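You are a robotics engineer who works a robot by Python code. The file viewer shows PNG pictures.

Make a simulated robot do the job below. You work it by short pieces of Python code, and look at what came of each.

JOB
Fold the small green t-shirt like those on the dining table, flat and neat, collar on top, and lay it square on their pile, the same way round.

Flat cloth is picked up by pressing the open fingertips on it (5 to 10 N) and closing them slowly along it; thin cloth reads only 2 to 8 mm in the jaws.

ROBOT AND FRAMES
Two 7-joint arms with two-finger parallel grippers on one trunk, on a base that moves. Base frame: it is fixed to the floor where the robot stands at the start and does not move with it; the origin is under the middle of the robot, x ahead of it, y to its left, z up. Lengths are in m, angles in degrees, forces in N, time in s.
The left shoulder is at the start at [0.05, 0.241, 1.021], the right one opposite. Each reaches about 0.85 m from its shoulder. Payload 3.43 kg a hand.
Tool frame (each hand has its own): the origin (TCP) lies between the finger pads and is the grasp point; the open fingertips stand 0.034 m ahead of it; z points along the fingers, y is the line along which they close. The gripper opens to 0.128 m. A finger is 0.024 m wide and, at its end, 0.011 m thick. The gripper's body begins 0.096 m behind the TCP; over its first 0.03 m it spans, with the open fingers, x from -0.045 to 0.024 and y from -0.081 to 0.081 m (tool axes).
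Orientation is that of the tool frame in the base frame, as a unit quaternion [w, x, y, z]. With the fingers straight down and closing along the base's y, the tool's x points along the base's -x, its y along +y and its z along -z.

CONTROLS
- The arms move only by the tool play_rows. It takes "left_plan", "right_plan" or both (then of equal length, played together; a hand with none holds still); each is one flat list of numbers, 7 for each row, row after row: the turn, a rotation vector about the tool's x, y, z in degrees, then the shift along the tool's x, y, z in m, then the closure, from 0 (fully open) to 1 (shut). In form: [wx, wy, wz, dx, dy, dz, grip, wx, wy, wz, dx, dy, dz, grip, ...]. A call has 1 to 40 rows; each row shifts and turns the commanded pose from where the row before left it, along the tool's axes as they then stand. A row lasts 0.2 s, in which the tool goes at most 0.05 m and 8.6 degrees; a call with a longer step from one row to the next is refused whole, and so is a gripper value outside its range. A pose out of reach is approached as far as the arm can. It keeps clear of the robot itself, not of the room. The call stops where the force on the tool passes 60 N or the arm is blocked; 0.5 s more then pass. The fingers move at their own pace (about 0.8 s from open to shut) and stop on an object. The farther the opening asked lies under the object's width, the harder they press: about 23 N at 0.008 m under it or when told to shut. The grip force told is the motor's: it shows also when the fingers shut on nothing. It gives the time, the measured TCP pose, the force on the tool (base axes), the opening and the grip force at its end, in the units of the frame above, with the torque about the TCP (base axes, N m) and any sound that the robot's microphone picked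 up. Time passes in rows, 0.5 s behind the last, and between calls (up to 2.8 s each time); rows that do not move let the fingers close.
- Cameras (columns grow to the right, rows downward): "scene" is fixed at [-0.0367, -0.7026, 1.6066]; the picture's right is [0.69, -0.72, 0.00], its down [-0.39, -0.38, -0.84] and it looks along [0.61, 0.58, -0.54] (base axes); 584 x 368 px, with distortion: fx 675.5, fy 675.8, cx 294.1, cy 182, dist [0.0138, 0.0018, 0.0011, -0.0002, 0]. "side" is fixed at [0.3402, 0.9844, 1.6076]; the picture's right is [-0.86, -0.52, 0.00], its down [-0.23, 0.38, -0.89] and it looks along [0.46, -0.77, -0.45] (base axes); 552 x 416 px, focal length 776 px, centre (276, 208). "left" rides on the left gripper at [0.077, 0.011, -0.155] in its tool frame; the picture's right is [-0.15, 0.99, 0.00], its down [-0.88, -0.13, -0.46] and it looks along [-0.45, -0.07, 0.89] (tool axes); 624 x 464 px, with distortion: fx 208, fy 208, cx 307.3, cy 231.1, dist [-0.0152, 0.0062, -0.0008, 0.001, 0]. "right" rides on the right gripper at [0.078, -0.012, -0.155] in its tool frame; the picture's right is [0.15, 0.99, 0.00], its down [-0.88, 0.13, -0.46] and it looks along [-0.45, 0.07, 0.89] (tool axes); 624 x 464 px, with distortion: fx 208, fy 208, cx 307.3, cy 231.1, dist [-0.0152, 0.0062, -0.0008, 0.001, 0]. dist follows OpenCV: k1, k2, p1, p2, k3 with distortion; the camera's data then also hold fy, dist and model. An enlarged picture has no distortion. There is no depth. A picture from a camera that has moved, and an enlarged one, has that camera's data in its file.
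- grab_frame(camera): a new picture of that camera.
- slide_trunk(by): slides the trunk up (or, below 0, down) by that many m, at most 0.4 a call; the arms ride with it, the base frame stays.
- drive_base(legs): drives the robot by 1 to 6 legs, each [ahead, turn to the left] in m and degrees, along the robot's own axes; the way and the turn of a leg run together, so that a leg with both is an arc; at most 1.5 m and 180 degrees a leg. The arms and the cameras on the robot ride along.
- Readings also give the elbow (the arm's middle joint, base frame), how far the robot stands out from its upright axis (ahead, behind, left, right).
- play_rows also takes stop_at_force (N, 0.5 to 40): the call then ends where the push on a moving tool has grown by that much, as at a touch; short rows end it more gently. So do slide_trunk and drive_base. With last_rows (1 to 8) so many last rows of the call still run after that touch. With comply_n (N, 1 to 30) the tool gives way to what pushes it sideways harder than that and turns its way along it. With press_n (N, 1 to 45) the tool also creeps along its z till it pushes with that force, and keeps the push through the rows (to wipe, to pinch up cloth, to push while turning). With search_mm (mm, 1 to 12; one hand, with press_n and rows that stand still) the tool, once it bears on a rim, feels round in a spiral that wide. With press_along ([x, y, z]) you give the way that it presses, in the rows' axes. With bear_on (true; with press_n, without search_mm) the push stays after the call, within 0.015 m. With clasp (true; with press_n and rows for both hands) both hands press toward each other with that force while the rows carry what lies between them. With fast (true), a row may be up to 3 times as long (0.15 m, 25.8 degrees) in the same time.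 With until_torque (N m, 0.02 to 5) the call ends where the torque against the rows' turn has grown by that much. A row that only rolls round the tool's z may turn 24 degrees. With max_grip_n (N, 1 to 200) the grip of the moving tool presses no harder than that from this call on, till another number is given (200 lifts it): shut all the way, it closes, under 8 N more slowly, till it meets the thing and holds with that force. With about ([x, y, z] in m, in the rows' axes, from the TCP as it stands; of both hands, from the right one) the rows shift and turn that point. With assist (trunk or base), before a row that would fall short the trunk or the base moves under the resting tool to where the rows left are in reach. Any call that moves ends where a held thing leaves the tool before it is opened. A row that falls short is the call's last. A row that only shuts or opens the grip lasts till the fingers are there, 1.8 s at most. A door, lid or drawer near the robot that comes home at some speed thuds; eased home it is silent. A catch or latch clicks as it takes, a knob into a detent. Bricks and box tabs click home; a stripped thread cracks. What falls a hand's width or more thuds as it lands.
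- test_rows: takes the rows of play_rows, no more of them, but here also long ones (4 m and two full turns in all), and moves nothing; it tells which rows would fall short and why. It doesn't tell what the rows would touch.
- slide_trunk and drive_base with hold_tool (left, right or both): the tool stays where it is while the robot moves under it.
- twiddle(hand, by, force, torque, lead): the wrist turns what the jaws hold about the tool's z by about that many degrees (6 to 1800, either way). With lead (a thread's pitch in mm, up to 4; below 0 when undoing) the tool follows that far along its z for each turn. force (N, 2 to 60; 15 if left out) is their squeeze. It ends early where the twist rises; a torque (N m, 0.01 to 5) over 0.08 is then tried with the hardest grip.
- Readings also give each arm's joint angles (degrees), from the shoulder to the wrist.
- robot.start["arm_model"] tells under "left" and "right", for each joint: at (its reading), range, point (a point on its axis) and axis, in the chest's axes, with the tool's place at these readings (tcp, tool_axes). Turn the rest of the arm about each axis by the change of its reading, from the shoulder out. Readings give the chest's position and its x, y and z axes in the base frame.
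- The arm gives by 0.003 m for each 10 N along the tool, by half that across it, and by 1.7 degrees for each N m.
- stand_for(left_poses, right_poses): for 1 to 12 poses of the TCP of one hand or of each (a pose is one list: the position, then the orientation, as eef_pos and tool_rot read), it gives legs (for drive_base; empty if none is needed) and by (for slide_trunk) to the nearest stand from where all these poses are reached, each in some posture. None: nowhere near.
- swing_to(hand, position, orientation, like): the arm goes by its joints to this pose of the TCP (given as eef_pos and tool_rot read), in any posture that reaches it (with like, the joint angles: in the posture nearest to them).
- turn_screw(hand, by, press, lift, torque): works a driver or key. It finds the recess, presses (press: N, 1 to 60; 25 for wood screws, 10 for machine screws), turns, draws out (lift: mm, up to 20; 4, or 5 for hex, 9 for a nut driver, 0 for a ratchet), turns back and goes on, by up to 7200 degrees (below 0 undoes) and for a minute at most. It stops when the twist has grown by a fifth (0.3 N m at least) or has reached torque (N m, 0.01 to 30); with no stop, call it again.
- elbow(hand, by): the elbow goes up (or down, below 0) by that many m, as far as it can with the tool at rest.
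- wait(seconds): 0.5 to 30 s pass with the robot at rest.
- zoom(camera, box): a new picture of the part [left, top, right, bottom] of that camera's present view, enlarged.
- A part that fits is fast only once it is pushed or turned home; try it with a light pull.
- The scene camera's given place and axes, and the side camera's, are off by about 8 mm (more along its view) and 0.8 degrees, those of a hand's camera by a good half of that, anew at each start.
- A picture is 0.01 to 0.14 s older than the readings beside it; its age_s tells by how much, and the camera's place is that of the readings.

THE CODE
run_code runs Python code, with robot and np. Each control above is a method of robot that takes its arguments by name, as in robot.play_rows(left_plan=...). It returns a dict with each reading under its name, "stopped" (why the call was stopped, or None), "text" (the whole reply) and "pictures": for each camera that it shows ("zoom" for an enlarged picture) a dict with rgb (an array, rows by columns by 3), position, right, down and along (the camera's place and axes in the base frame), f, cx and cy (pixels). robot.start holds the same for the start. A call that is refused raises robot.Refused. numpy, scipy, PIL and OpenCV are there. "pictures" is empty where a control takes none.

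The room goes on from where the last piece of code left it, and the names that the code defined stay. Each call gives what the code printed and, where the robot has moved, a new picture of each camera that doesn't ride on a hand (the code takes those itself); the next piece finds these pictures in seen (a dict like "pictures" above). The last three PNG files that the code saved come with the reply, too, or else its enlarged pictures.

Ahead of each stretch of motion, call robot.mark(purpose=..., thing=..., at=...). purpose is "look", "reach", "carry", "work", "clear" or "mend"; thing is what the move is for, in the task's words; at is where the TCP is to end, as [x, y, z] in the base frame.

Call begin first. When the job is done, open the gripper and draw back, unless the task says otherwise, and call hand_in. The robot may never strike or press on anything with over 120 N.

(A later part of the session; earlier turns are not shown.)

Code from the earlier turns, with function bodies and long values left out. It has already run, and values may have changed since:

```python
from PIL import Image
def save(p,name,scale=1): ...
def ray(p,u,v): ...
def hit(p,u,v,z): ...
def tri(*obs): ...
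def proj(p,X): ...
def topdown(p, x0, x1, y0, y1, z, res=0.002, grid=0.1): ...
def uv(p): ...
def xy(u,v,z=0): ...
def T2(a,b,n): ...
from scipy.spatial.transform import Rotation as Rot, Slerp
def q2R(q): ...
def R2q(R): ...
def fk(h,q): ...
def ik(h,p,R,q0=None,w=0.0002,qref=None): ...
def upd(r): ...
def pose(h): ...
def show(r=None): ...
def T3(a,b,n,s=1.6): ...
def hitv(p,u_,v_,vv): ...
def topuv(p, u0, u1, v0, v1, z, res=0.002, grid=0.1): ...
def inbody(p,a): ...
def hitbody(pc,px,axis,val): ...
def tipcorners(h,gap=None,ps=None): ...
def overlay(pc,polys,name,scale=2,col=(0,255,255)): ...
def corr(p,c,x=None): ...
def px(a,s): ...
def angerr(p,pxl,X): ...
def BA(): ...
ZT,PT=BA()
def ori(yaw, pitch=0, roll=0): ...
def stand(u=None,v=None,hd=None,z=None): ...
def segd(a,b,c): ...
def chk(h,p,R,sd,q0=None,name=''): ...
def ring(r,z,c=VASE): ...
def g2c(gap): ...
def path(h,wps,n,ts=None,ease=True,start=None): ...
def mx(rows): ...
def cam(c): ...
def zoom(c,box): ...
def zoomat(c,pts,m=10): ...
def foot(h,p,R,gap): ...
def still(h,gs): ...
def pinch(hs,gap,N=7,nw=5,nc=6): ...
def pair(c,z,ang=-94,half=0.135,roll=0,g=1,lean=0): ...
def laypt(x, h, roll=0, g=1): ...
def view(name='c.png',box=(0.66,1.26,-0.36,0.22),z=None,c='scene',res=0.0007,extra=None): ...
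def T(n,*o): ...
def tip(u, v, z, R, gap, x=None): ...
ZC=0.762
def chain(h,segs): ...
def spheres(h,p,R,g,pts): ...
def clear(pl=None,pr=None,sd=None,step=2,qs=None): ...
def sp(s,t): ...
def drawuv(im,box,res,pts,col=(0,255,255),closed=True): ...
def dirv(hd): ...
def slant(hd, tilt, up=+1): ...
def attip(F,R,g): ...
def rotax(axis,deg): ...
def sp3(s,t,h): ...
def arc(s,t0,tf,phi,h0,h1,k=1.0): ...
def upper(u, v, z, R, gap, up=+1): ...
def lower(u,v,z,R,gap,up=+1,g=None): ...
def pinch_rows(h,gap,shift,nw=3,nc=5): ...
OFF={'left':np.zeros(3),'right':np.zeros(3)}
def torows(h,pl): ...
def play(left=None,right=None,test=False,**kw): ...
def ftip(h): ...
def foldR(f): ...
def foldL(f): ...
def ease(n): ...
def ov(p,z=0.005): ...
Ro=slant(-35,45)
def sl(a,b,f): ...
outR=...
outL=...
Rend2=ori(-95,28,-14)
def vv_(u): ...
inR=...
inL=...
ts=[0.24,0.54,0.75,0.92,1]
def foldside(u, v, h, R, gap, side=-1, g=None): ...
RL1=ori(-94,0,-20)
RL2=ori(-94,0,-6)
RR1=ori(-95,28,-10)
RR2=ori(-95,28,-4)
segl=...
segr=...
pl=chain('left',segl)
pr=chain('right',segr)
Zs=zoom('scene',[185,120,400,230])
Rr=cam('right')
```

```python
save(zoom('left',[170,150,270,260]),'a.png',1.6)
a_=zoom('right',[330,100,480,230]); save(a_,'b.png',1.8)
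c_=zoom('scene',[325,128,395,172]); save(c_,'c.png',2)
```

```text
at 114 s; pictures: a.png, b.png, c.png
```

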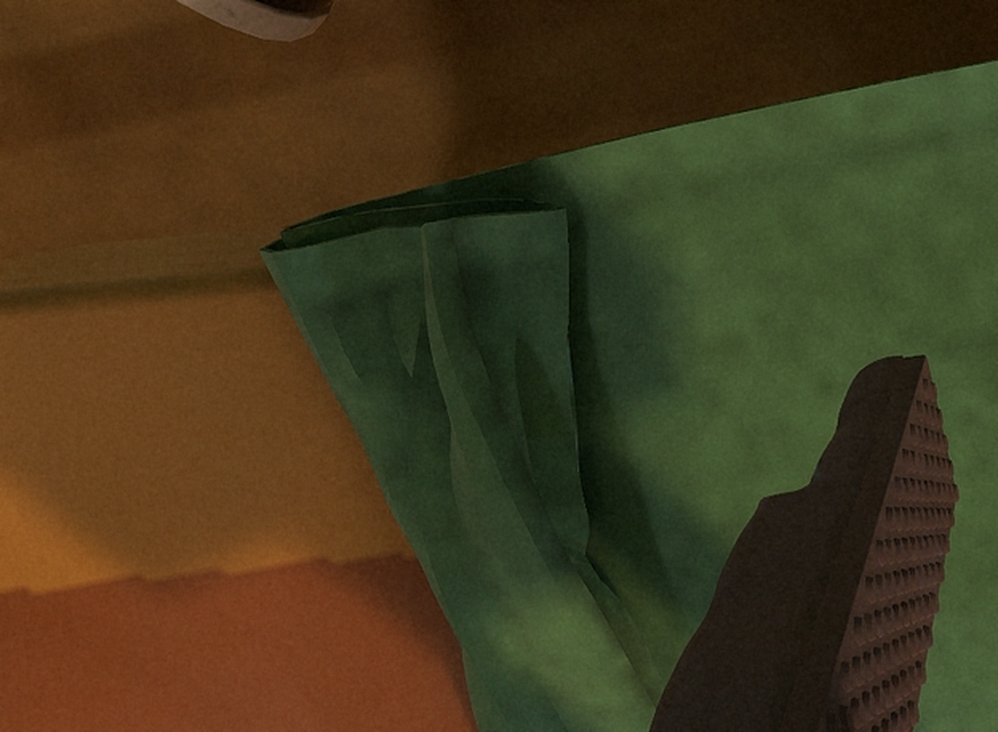

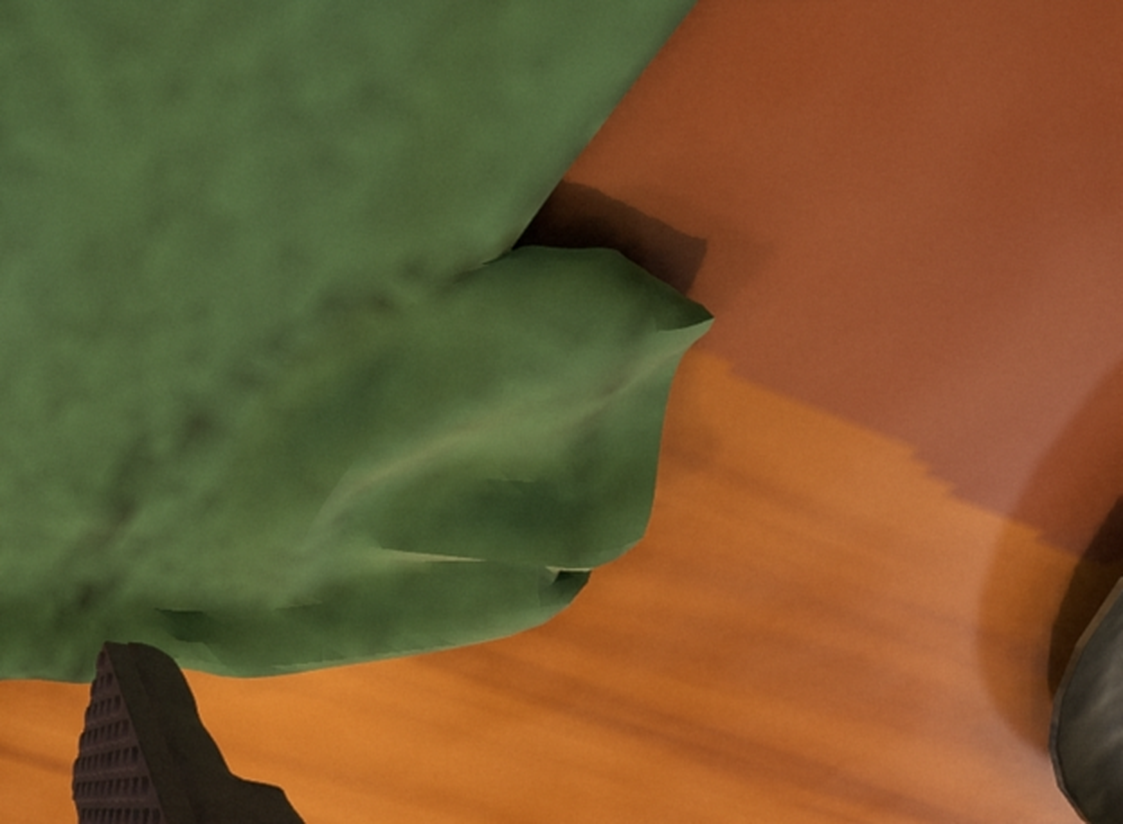

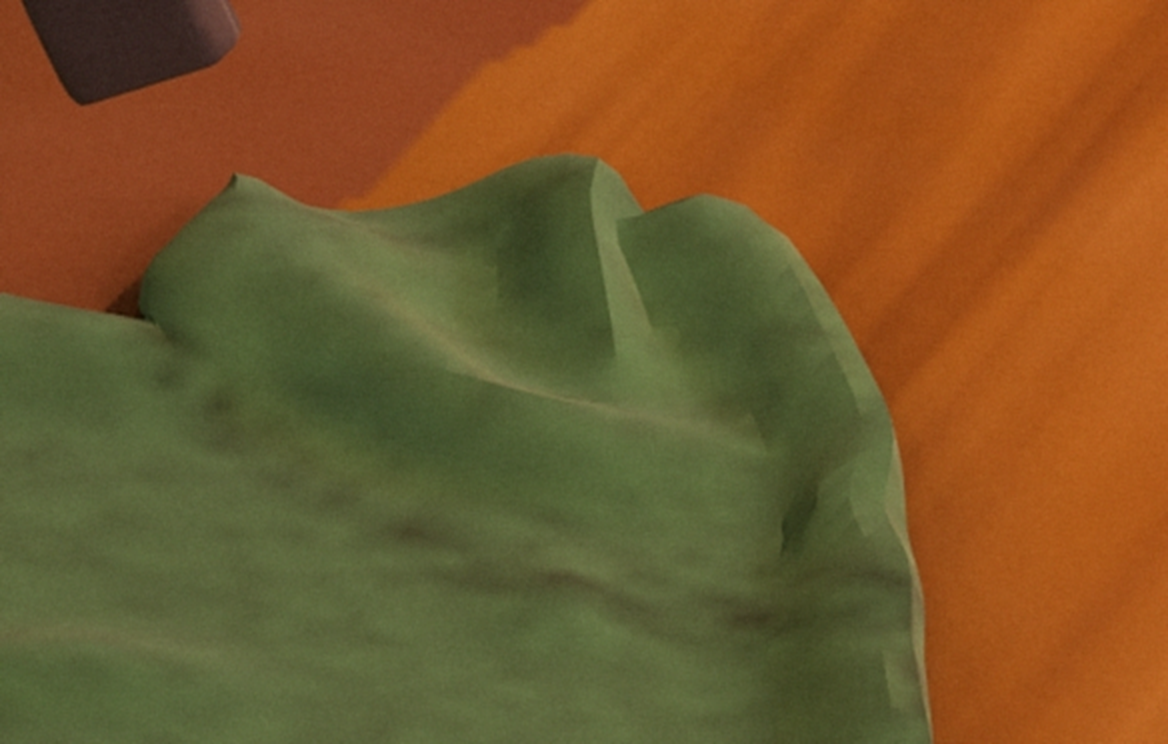

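```python
RHl=ori(-94);RRs=ori(-94,26)
Z4=ZC+0.003
segl=[([tip(0.94,0.108,ZT+0.07,RHl,0.024),tip(0.915,0.108,ZT+0.03,RHl,0.018)],6),([tip(0.915,0.108,Z4-0.002,RHl,0.018)],3),([tip(0.915,0.108,Z4-0.002,RHl,0.018)],1),([tip(0.897,0.111,Z4-0.002,RHl,0.032)],4,dict(ease=False))]
segr=[([tip(0.93,-0.165,ZT+0.075,RRs,0.03),tip(0.905,-0.165,ZT+0.035,RRs,0.03)],6),([tip(0.905,-0.165,Z4-0.002,RRs,0.03)],3),([tip(0.905,-0.165,Z4-0.002,RRs,0.03)],1),([tip(0.880,-0.162,Z4-0.002,RRs,0.03)],4,dict(ease=False))]
pl=chain('left',segl);pr=chain('right',segr)
play(pl,pr,test=True); clear(pl,pr)
robot.mark(purpose='mend',thing='green t-shirt',at=list(pr[-1][0]))
r=play(pl,pr)
Zs=zoom('scene',[175,120,400,235]); Rr=cam('right')
box=(0.76,1.22,-0.33,0.19)
Image.fromarray(np.hstack([ov(Zs,0.006),ov(Rr,0.006)])).save('a.png')
save(zoom('left',[230,130,400,280]),'b.png',1.5); save(Zs,'c.png',2)
```

```text
[(0.1, 0.0316), (4.0, 0.0312)] every row is in reach
{'arms': (np.float64(0.026), 6, (24, 25)), 'obs': (np.float64(0.141), 0, 'right', 22), 'ik': (np.float64(0.0), 13, 'right')} {'left': array([  96.,    4., -108.,  104.,  -89.,   72., -113.]), 'right': array([  92.,   29., -110.,   95., -116.,   76.,  -75.])}
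t 116.9 stopped None base [0.6106, 0.6367, -44.6] uv [0.7738 0.4236] chest z 1.1013 out [0.59, 0.28, 0.3, 0.44]
  left tcp uv [0.8978 0.1112 0.7983] F [2.9, 1.1, 6.2] gap 0.0319 gf 0.1 elb uv [1.1388 0.2197 1.176 ] q [105.5, 0.0, -116.4, 104.3, -80.2, 61.3, -114.0]
  right tcp uv [ 0.8816 -0.1466  0.8003] F [2.9, 1.4, 3.8] gap 0.03 gf 0.0 elb uv [ 0.5882 -0.0334  1.025 ] q [73.5, 30.7, -84.2, 95.0, -130.2, 91.0, -84.2]
at 117 s; pictures: scene, side, a.png, b.png, c.png
```

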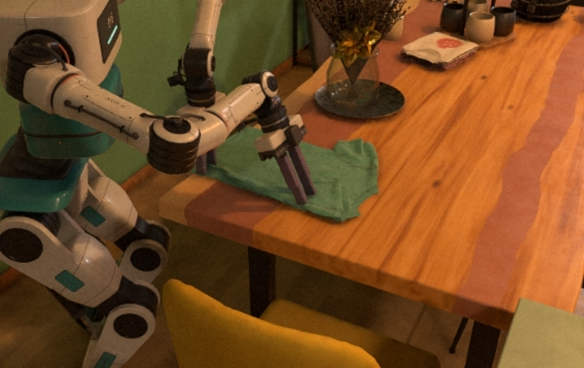

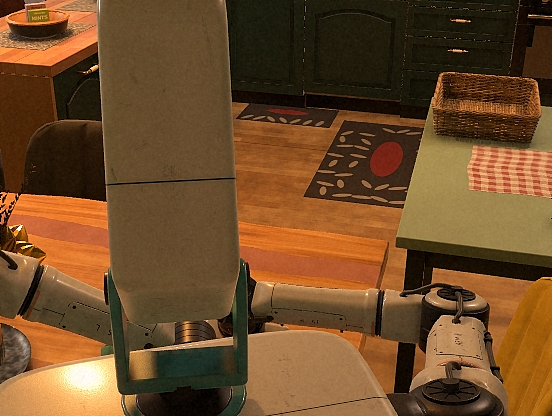

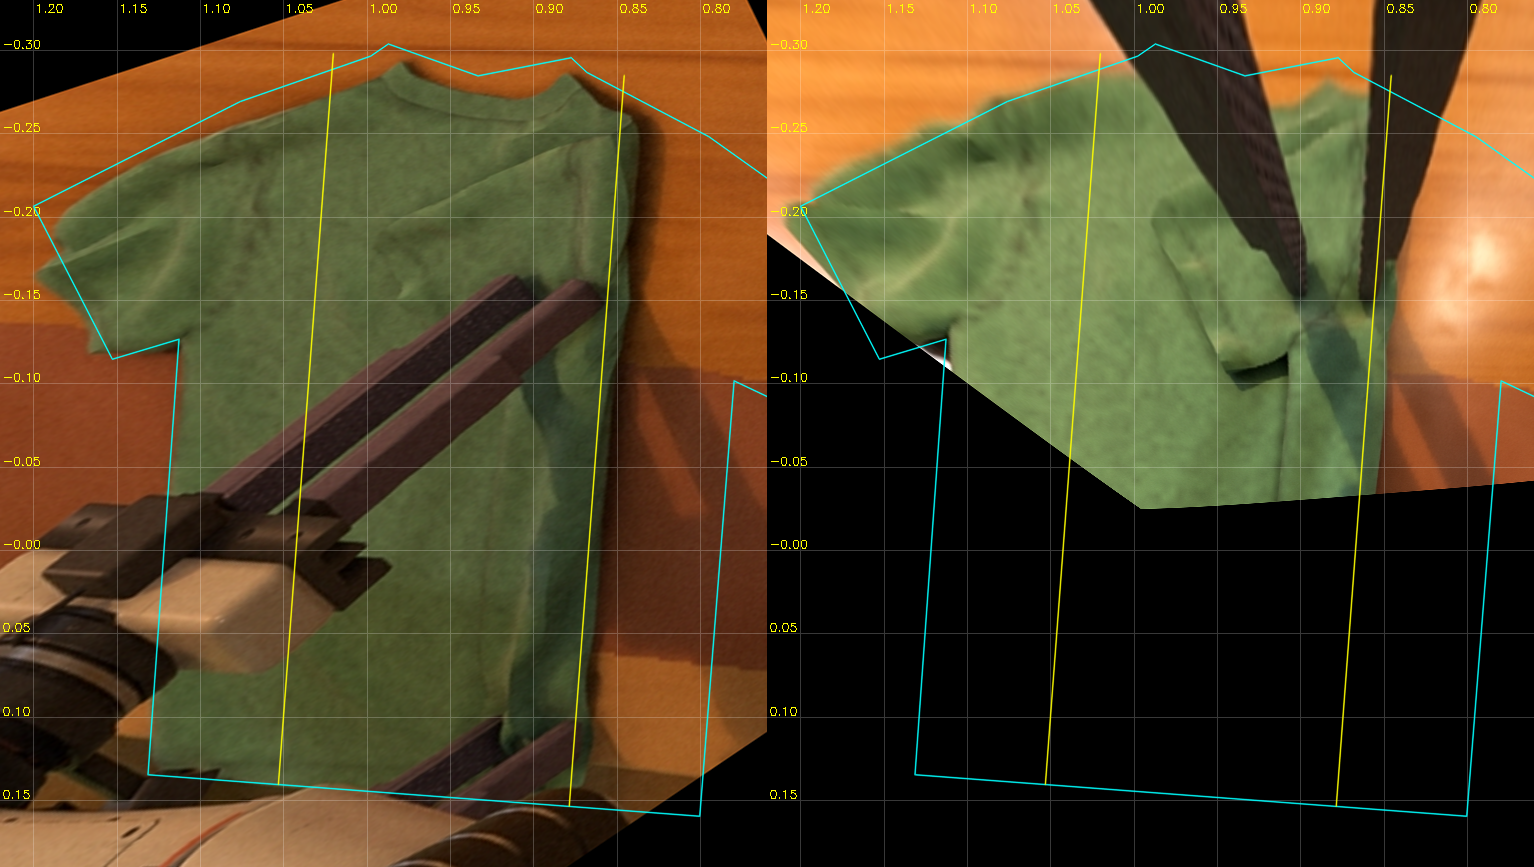

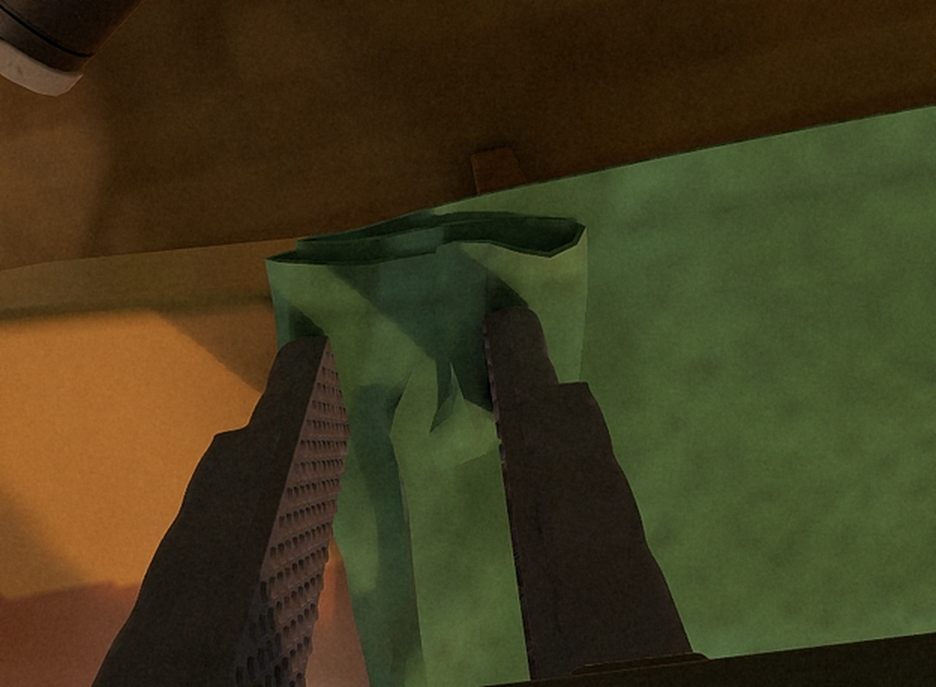

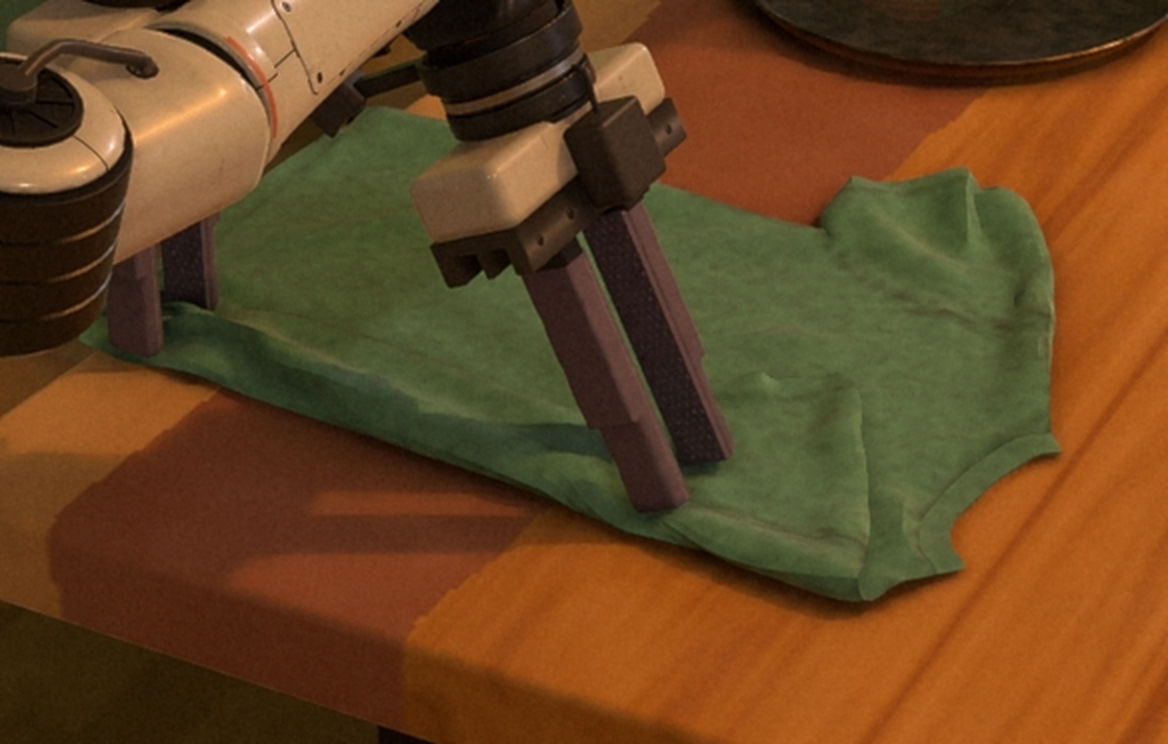

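```python
segl=[([tip(0.848,0.119,Z4-0.002,RHl,0.032)],6),([tip(0.850,0.119,ZT+0.045,RHl,0.032),tip(0.97,0.11,ZT+0.09,RHl,0.034),tip(1.045,0.10,ZT+0.07,RHl,0.034)],11)]
segr=[([tip(0.831,-0.156,Z4-0.002,RRs,0.03)],6),([tip(0.835,-0.156,ZT+0.05,RRs,0.03),tip(0.95,-0.16,ZT+0.11,ori(-85,28),0.034),tip(1.04,-0.15,ZT+0.10,ori(-75,30),0.036)],11)]
pl=chain('left',segl);pr=chain('right',segr)
play(pl,pr,test=True); clear(pl,pr)
robot.mark(purpose='mend',thing='green t-shirt',at=list(pr[5][0]))
r=play(pl,pr)
Zs=zoom('scene',[160,120,400,245]); Rr=cam('right')
SH=dict(H=np.array([0.905,0.155]),ang=-94.0)
box=(0.76,1.18,-0.33,0.19)
Image.fromarray(np.hstack([ov(Zs,0.005),ov(Rr,0.005),ov(cam('left'),0.005)])).save('a.png')
save(zoom('right',[270,110,440,260]),'b.png',1.8); save(Zs,'c.png',2)
```

```text
[(0.1, 0.0349), (3.2, 0.0353)] every row is in reach
{'arms': (np.float64(0.025), 16, (24, 25)), 'obs': (np.float64(0.13), 16, 'right', 22), 'ik': (np.float64(0.0), 16, 'right')} {'left': array([ 102.,   27., -104.,  107.,  -82.,   79., -135.]), 'right': array([  99.,    9., -104.,   75., -108.,   75.,  -96.])}
t 120.9 stopped None base [0.6106, 0.6367, -44.6] uv [0.7738 0.4236] chest z 1.1026 out [0.65, 0.28, 0.42, 0.33]
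  left tcp uv [1.0457 0.1005 0.8616] F [1.3, -0.2, 1.2] gap 0.0321 gf 0.0 elb uv [1.2439 0.3072 1.193 ] q [109.9, 25.2, -114.3, 106.8, -75.9, 70.2, -136.6]
  right tcp uv [ 1.0354 -0.1348  0.8921] F [1.2, 1.2, 0.8] gap 0.0342 gf 0.0 elb uv [ 0.7075 -0.0176  1.074 ] q [84.3, 8.9, -82.6, 74.7, -126.4, 88.7, -102.5]
at 121 s; pictures: scene, side, b.png, c.png
```

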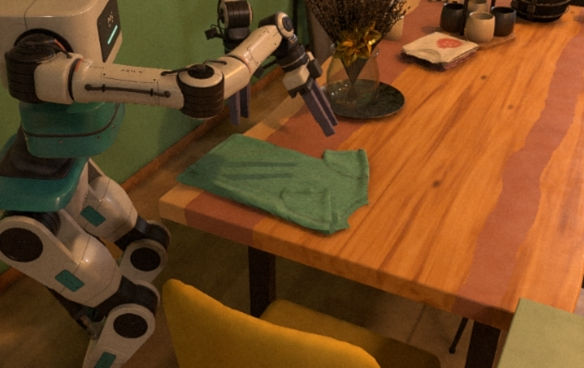

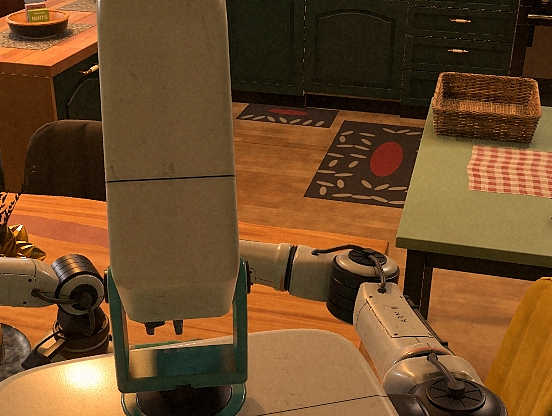

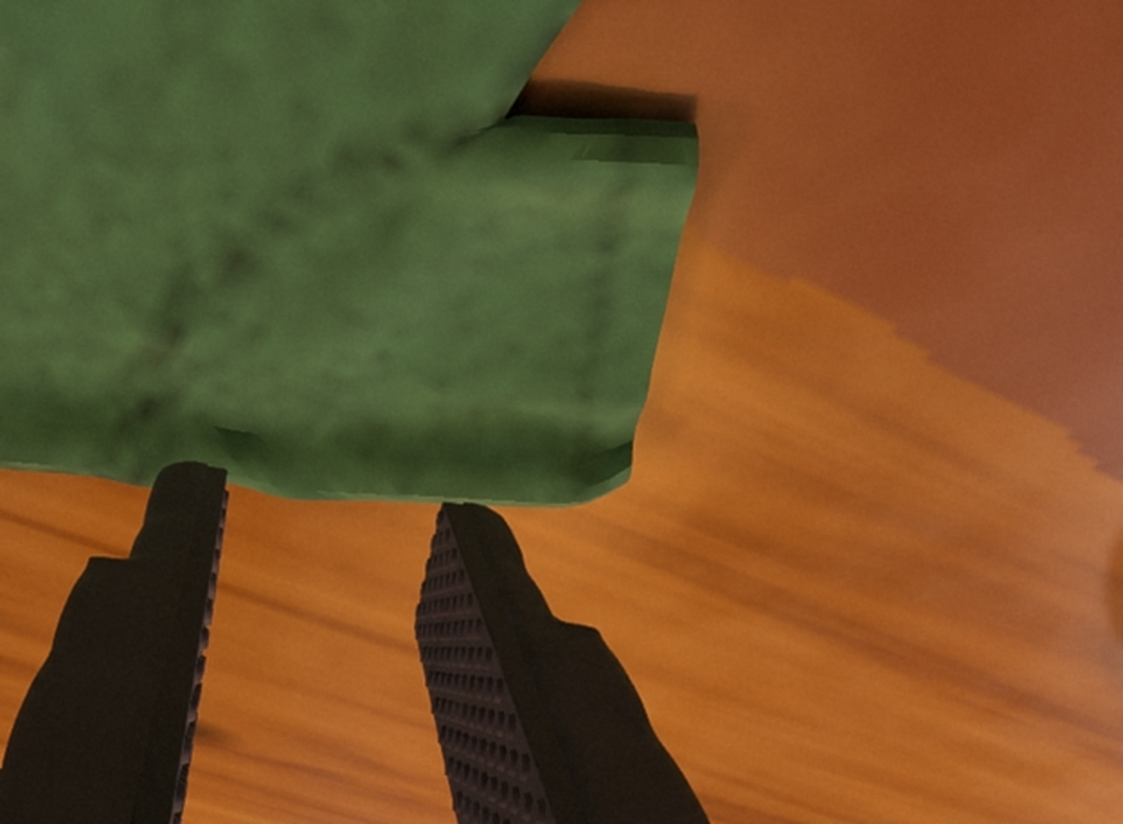

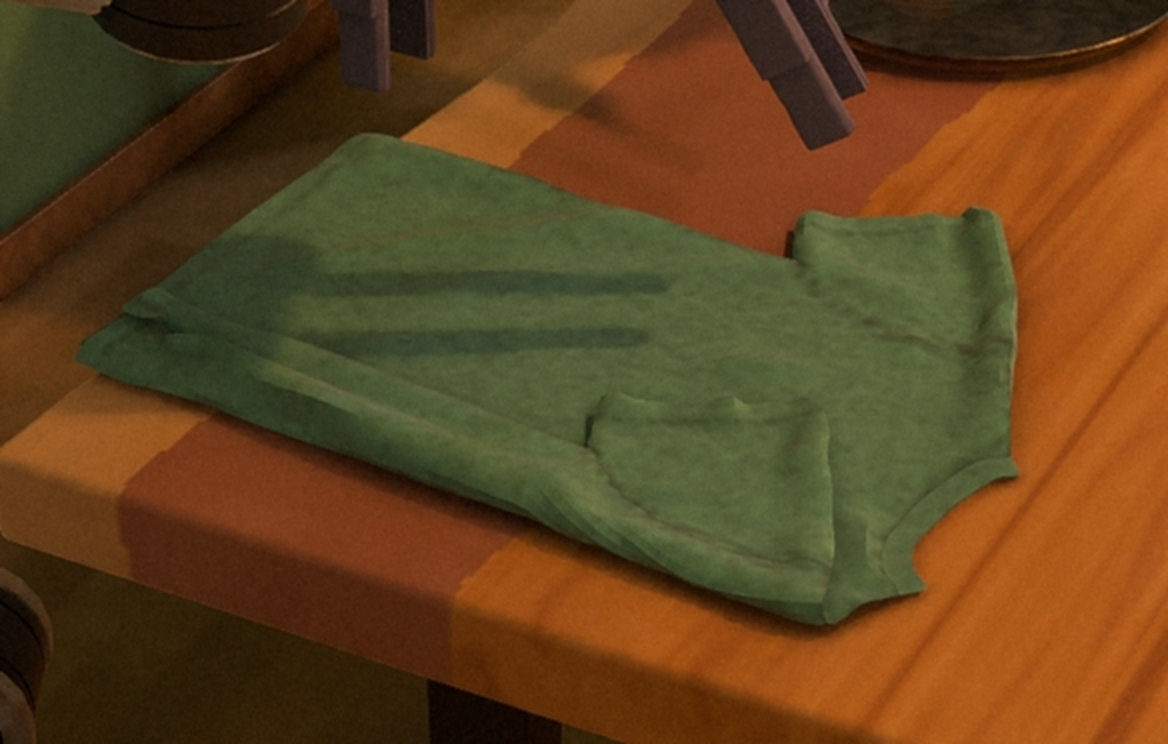

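```python
Image.fromarray(np.hstack([ov(Zs,0.004),ov(Rr,0.004)])).save('a.png')
Image.fromarray(ov(cam('left'),0.004)).save('b.png')
```

```text
at 121 s; pictures: a.png, b.png
```

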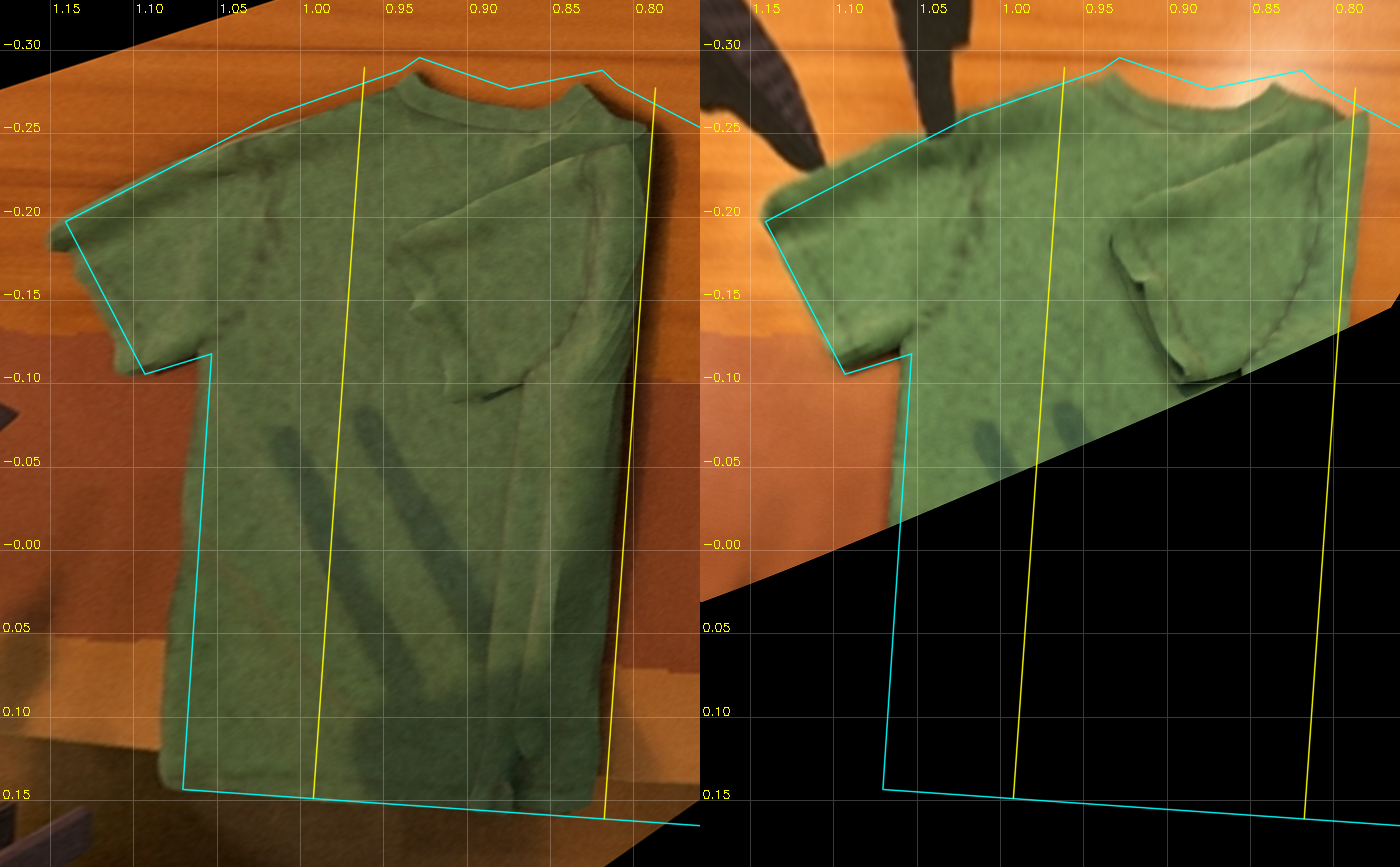

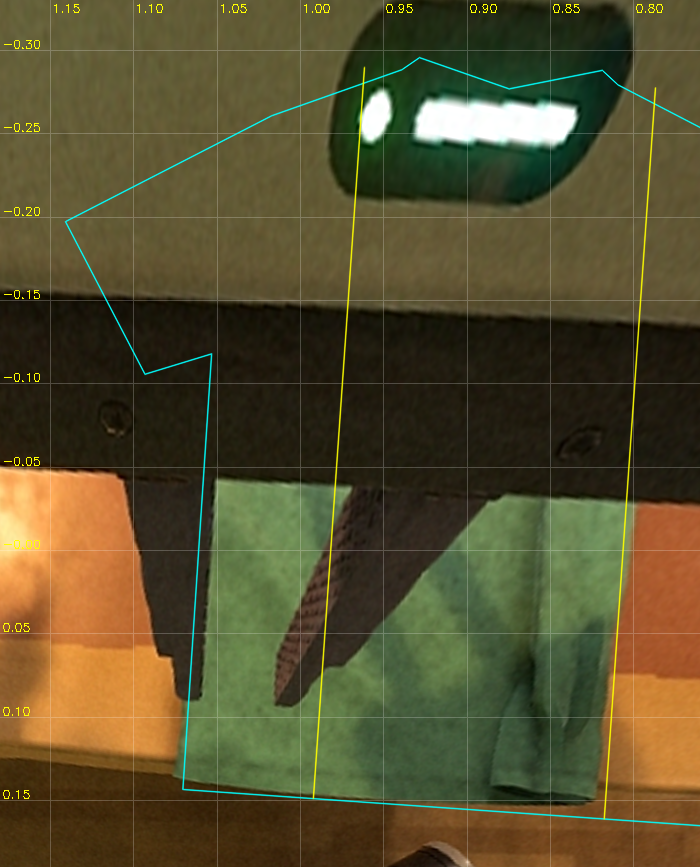

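```python
SH=dict(H=np.array([0.912,0.148]),ang=-94.0)
RP=ori(-62,28)
pl=chain('left',[([tip(1.052,0.106,ZT+0.02,RHl,0.034)],6),([tip(1.052,0.106,ZC-0.0022,RHl,0.034)],3)])
pr=chain('right',[([tip(1.09,-0.175,ZT+0.06,ori(-65,28),0.034),tip(1.106,-0.182,ZT+0.02,RP,0.034)],6),([tip(1.106,-0.182,ZC-0.0025,RP,0.034)],3)])
play(pl,pr,test=True); clear(pl,pr)
robot.mark(purpose='reach',thing='green t-shirt',at=list(pr[-1][0]))
r=play(pl,pr)
save(zoom('left',[230,130,400,280]),'a.png',1.5);save(zoom('right',[230,130,400,280]),'b.png',1.5)
```

```text
[(0.1, 0.0101), (3.5, 0.0218)] every row is in reach
{'arms': (np.float64(0.03), 0, (24, 25)), 'obs': (np.float64(0.081), 4, 'right', 22), 'ik': (np.float64(0.0), 8, 'right')} {'left': array([  98.,   27., -113.,  107.,  -89.,   70., -134.]), 'right': array([  84.,   -4., -102.,   45., -110.,   60., -122.])}
t 122.9 stopped None base [0.6106, 0.6368, -44.6] uv [0.7738 0.4237] chest z 1.102 out [0.7, 0.28, 0.42, 0.29]
  left tcp uv [1.0522 0.106  0.7962] F [2.0, 1.0, 8.5] gap 0.0319 gf 0.1 elb uv [1.2444 0.2955 1.163 ] q [104.0, 24.1, -119.8, 106.6, -83.9, 63.8, -134.1]
  right tcp uv [ 1.099  -0.1673  0.7976] F [1.1, -0.7, 3.6] gap 0.0342 gf 0.0 elb uv [0.7606 0.0181 1.036 ] q [77.4, -2.8, -85.8, 46.0, -125.3, 66.8, -125.4]
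at 123 s; pictures: scene, side, a.png, b.png
```

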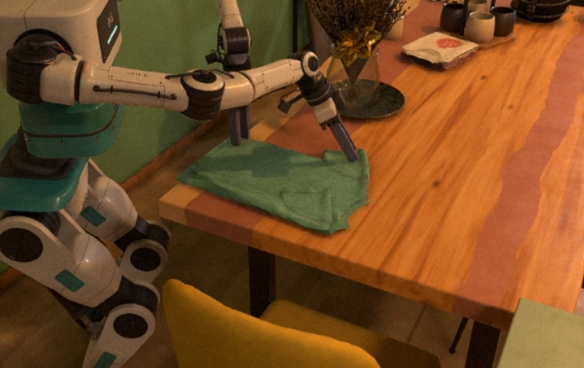

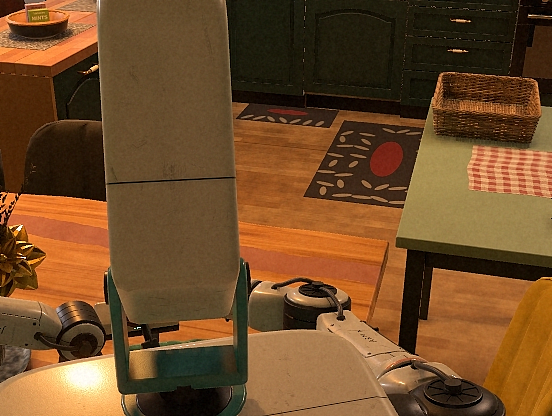

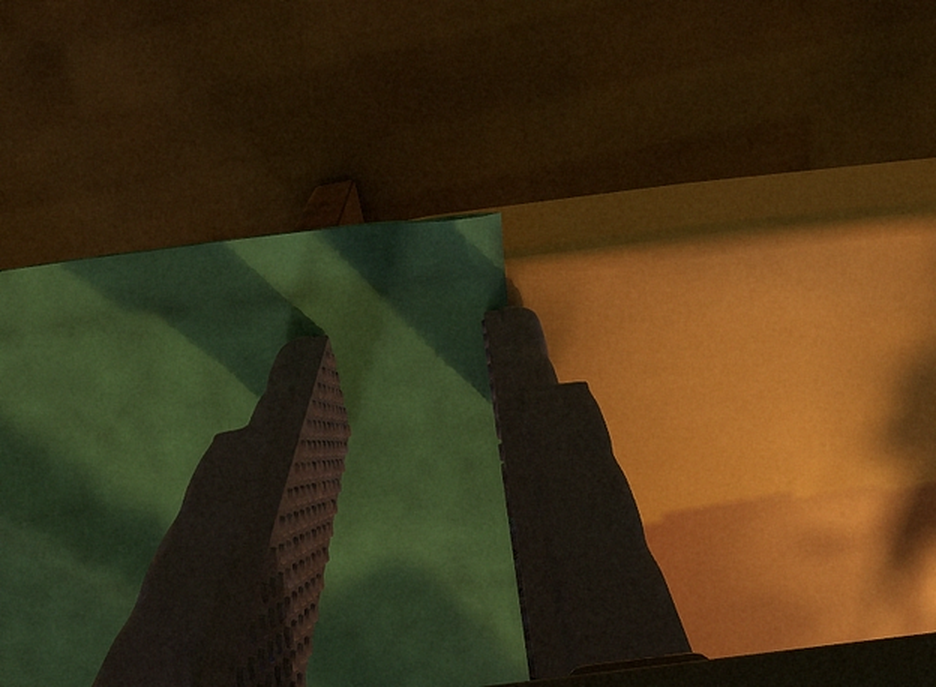

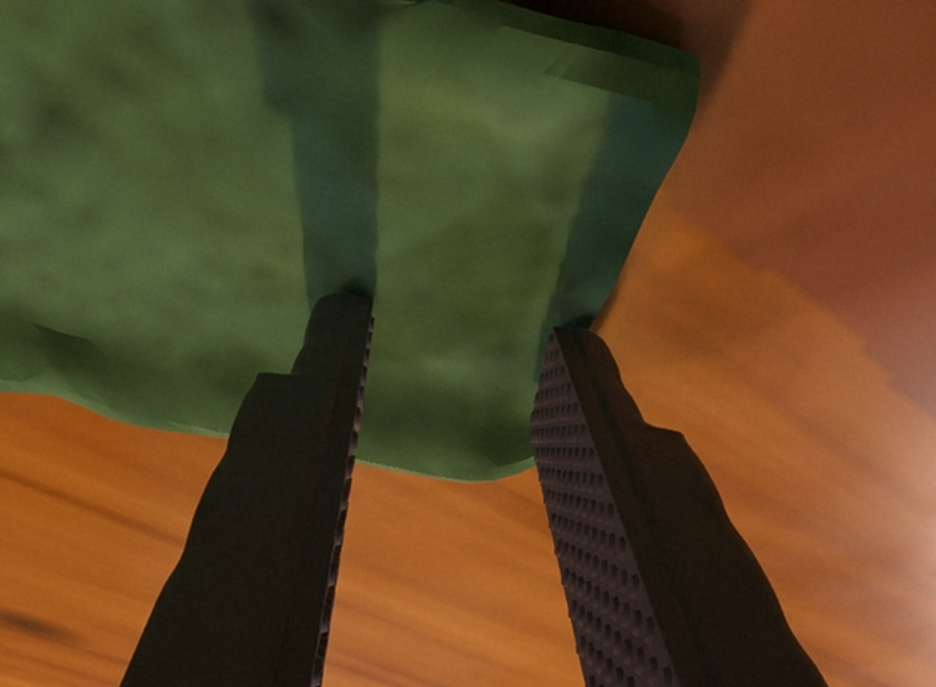

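```python
OFF['left']=pl[-1][0]-pose('left')[0]; OFF['right']=pr[-1][0]-pose('right')[0]; print(OFF)
def close_rows(p0,R,gap,shift,nw=2,nc=9):
    out=[(p0,R,g2c(gap))]*nw
    for k in range(1,nc+1): out.append((p0+np.array(shift)*k/nc,R,float(g2c(gap)+(1-g2c(gap))*k/nc)))
    return out+[out[-1]]*2
pl=close_rows(pl[-1][0]-[0,0,0.0003],pose('left')[1],0.032,dirv(176)*0.010)
pr=close_rows(pr[-1][0]-[0,0,0.002],pose('right')[1],0.034,dirv(208)*0.010)
robot.mark(purpose='work',thing='green t-shirt',at=list(pr[-1][0]))
r=play(pl,pr)
OFF['left']=pl[-1][0]-pose('left')[0]; OFF['right']=pr[-1][0]-pose('right')[0]; print(OFF)
save(zoom('left',[230,130,400,280]),'a.png',1.5);save(zoom('right',[230,130,400,280]),'b.png',1.5); save(zoom('scene',[160,110,400,245]),'c.png',2)
```

```text
{'left': array([-0.0002, -0.0001, -0.0024]), 'right': array([-0.0003, -0.0007, -0.0027])}
t 125.6 stopped None base [0.6106, 0.6368, -44.6] uv [0.7738 0.4237] chest z 1.1018 out [0.7, 0.28, 0.41, 0.29]
  left tcp uv [1.0427 0.1064 0.7961] F [2.9, 2.0, 9.2] gap 0.0046 gf 19.0 elb uv [1.2395 0.2897 1.163 ] q [104.0, 22.7, -119.5, 107.1, -84.4, 63.9, -132.0]
  right tcp uv [ 1.092  -0.1713  0.7975] F [2.5, 1.8, 6.3] gap 0.0038 gf 16.3 elb uv [0.7516 0.0126 1.036 ] q [77.4, -1.0, -85.8, 47.9, -124.9, 66.7, -125.9]
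{'left': array([-0.0007,  0.0001, -0.0026]), 'right': array([-0.0019, -0.0019, -0.0046])}
at 126 s; pictures: scene, side, a.png, b.png, c.png
```

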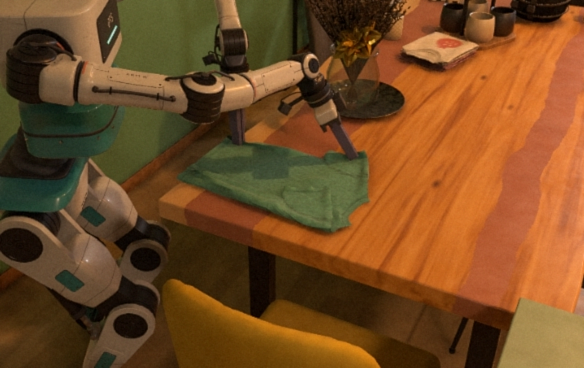

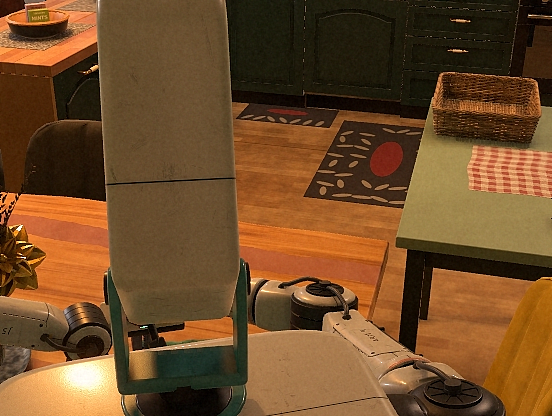

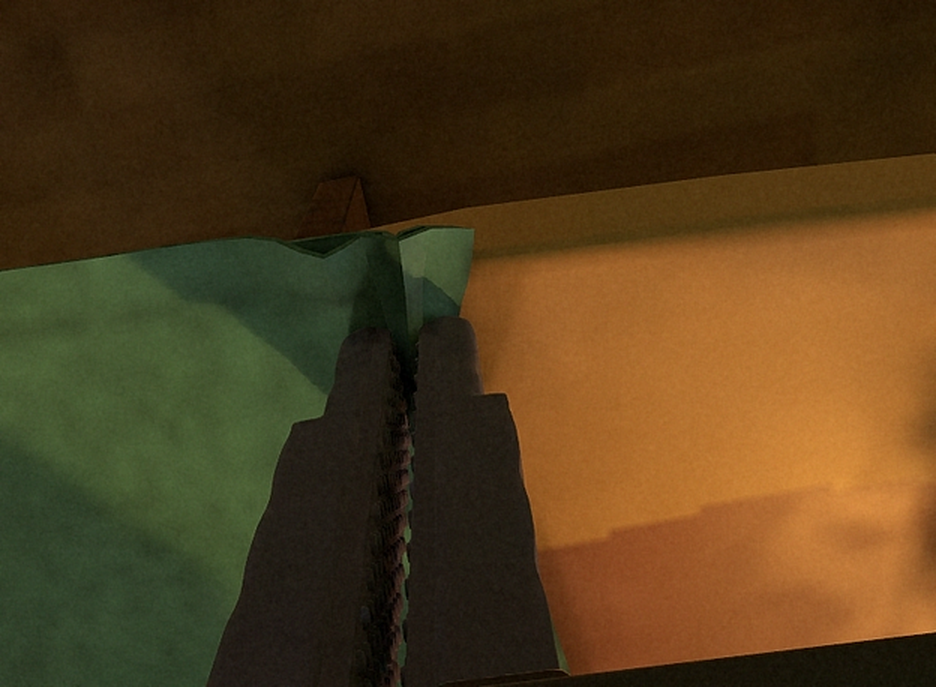

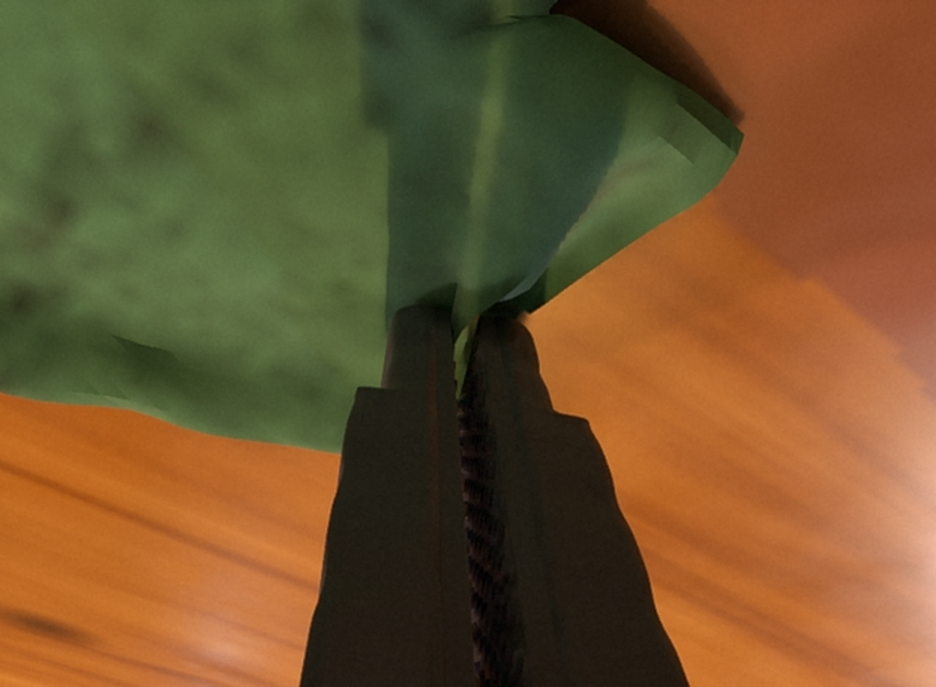

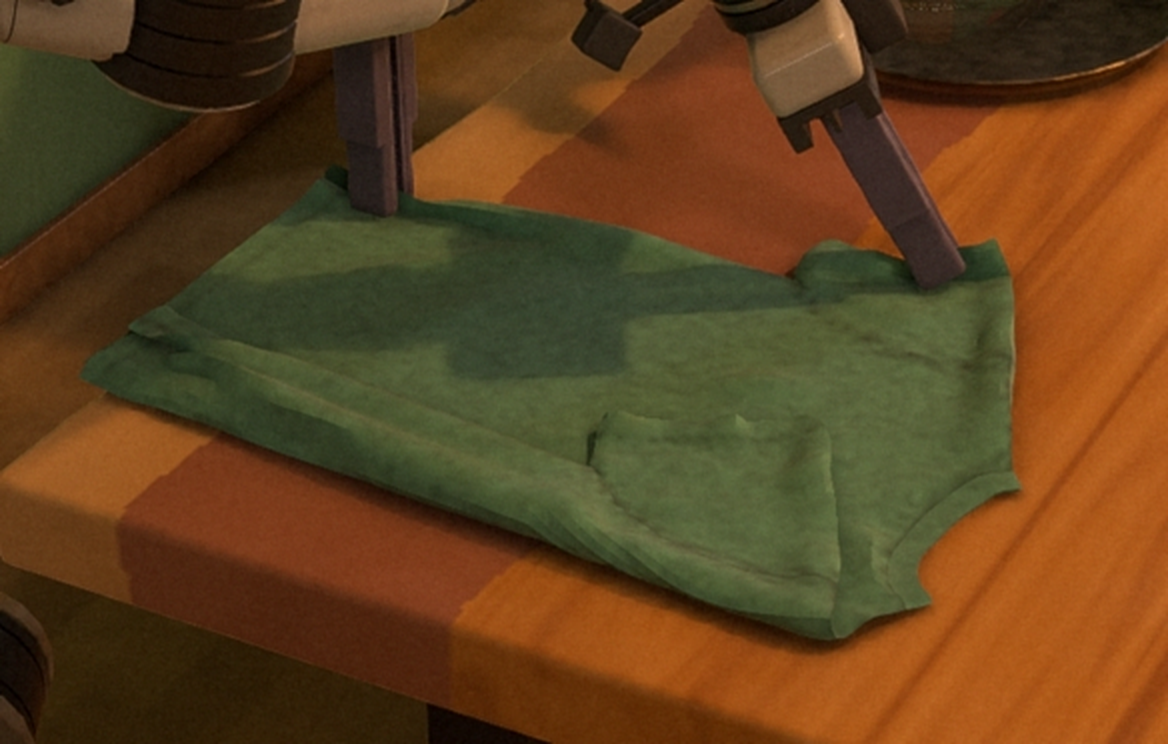

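```python
Rr0=pose('right')[1]; RendF=ori(-118,28,16)
print(uv(ftip('right')),sp(0.323,0.21),uv(ftip('left')),sp(0.032,0.133))
inR=[attip(sp3(0.323,t,h),sl(Rr0,RendF,f),1) for t,h,f in((0.18,0.038,0.12),(0.12,0.06,0.4),(0.06,0.061,0.68),(0.02,0.047,0.87),(-0.012,0.024,1))]
inL=[attip(sp3(0.032,t,h),ori(-94,0,ro),1) for t,h,ro in((0.131,0.011,2),(0.118,0.023,9),(0.092,0.029,18),(0.07,0.024,25),(0.054,0.016,30))]
ts=[0.17,0.42,0.66,0.84,1]
pl=path('left',inL,20,ts);pr=path('right',inR,20,ts)
play(pl,pr,test=True); clear(pl,pr)
```

```text
[ 1.0999 -0.1854  0.7676] [ 1.099  -0.1889] [1.043  0.1062 0.7621] [1.0424 0.1068]
[(2.3, 0.0089), (4.3, 0.0153)] every row is in reach
{'arms': (np.float64(0.03), 12, (24, 25)), 'obs': (np.float64(0.094), 0, 'right', 22), 'ik': (np.float64(0.0), 19, 'right')} {'left': array([  99.,  -11., -114.,   99.,  -92.,   92., -104.]), 'right': array([  94.,   30., -112.,   99., -122.,   76.,  -42.])}
at 126 s; pictures: scene, side
```

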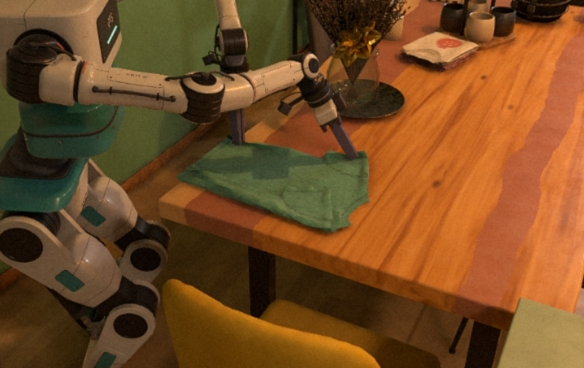

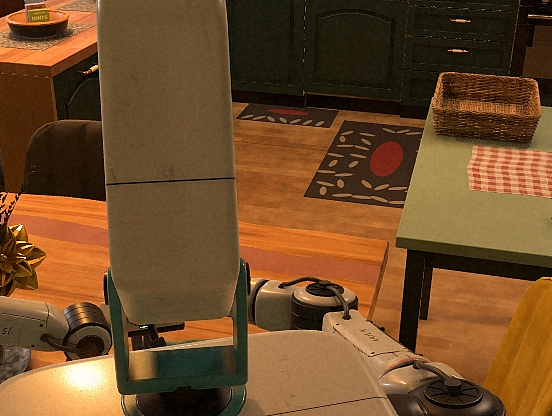

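```python
robot.mark(purpose='work',thing='green t-shirt',at=list(pr[-1][0]))
r=play(pl,pr)
Zs=zoom('scene',[160,120,400,245]); Rr=cam('right')
box=(0.75,1.08,-0.33,0.19)
Image.fromarray(np.hstack([ov(Zs,0.006),ov(Rr,0.008),ov(cam('left'),0.006)])).save('a.png')
save(Rr,'b.png',1.5); save(Zs,'c.png',2)
```

```text
t 130.1 stopped None base [0.6106, 0.6367, -44.6] uv [0.7738 0.4236] chest z 1.1016 out [0.59, 0.28, 0.3, 0.45]
  left tcp uv [0.9464 0.1135 0.8045] F [-1.6, 0.5, 1.4] gap 0.0044 gf 18.9 elb uv [1.0718 0.1968 1.169 ] q [105.0, -13.2, -118.4, 99.0, -86.5, 85.8, -104.7]
  right tcp uv [ 0.8784 -0.1543  0.8128] F [1.7, 0.6, 1.1] gap 0.0036 gf 17.0 elb uv [ 0.5814 -0.0281  1.008 ] q [69.4, 31.4, -79.4, 98.6, -138.9, 94.3, -56.5]
at 130 s; pictures: scene, side, a.png, b.png, c.png
```

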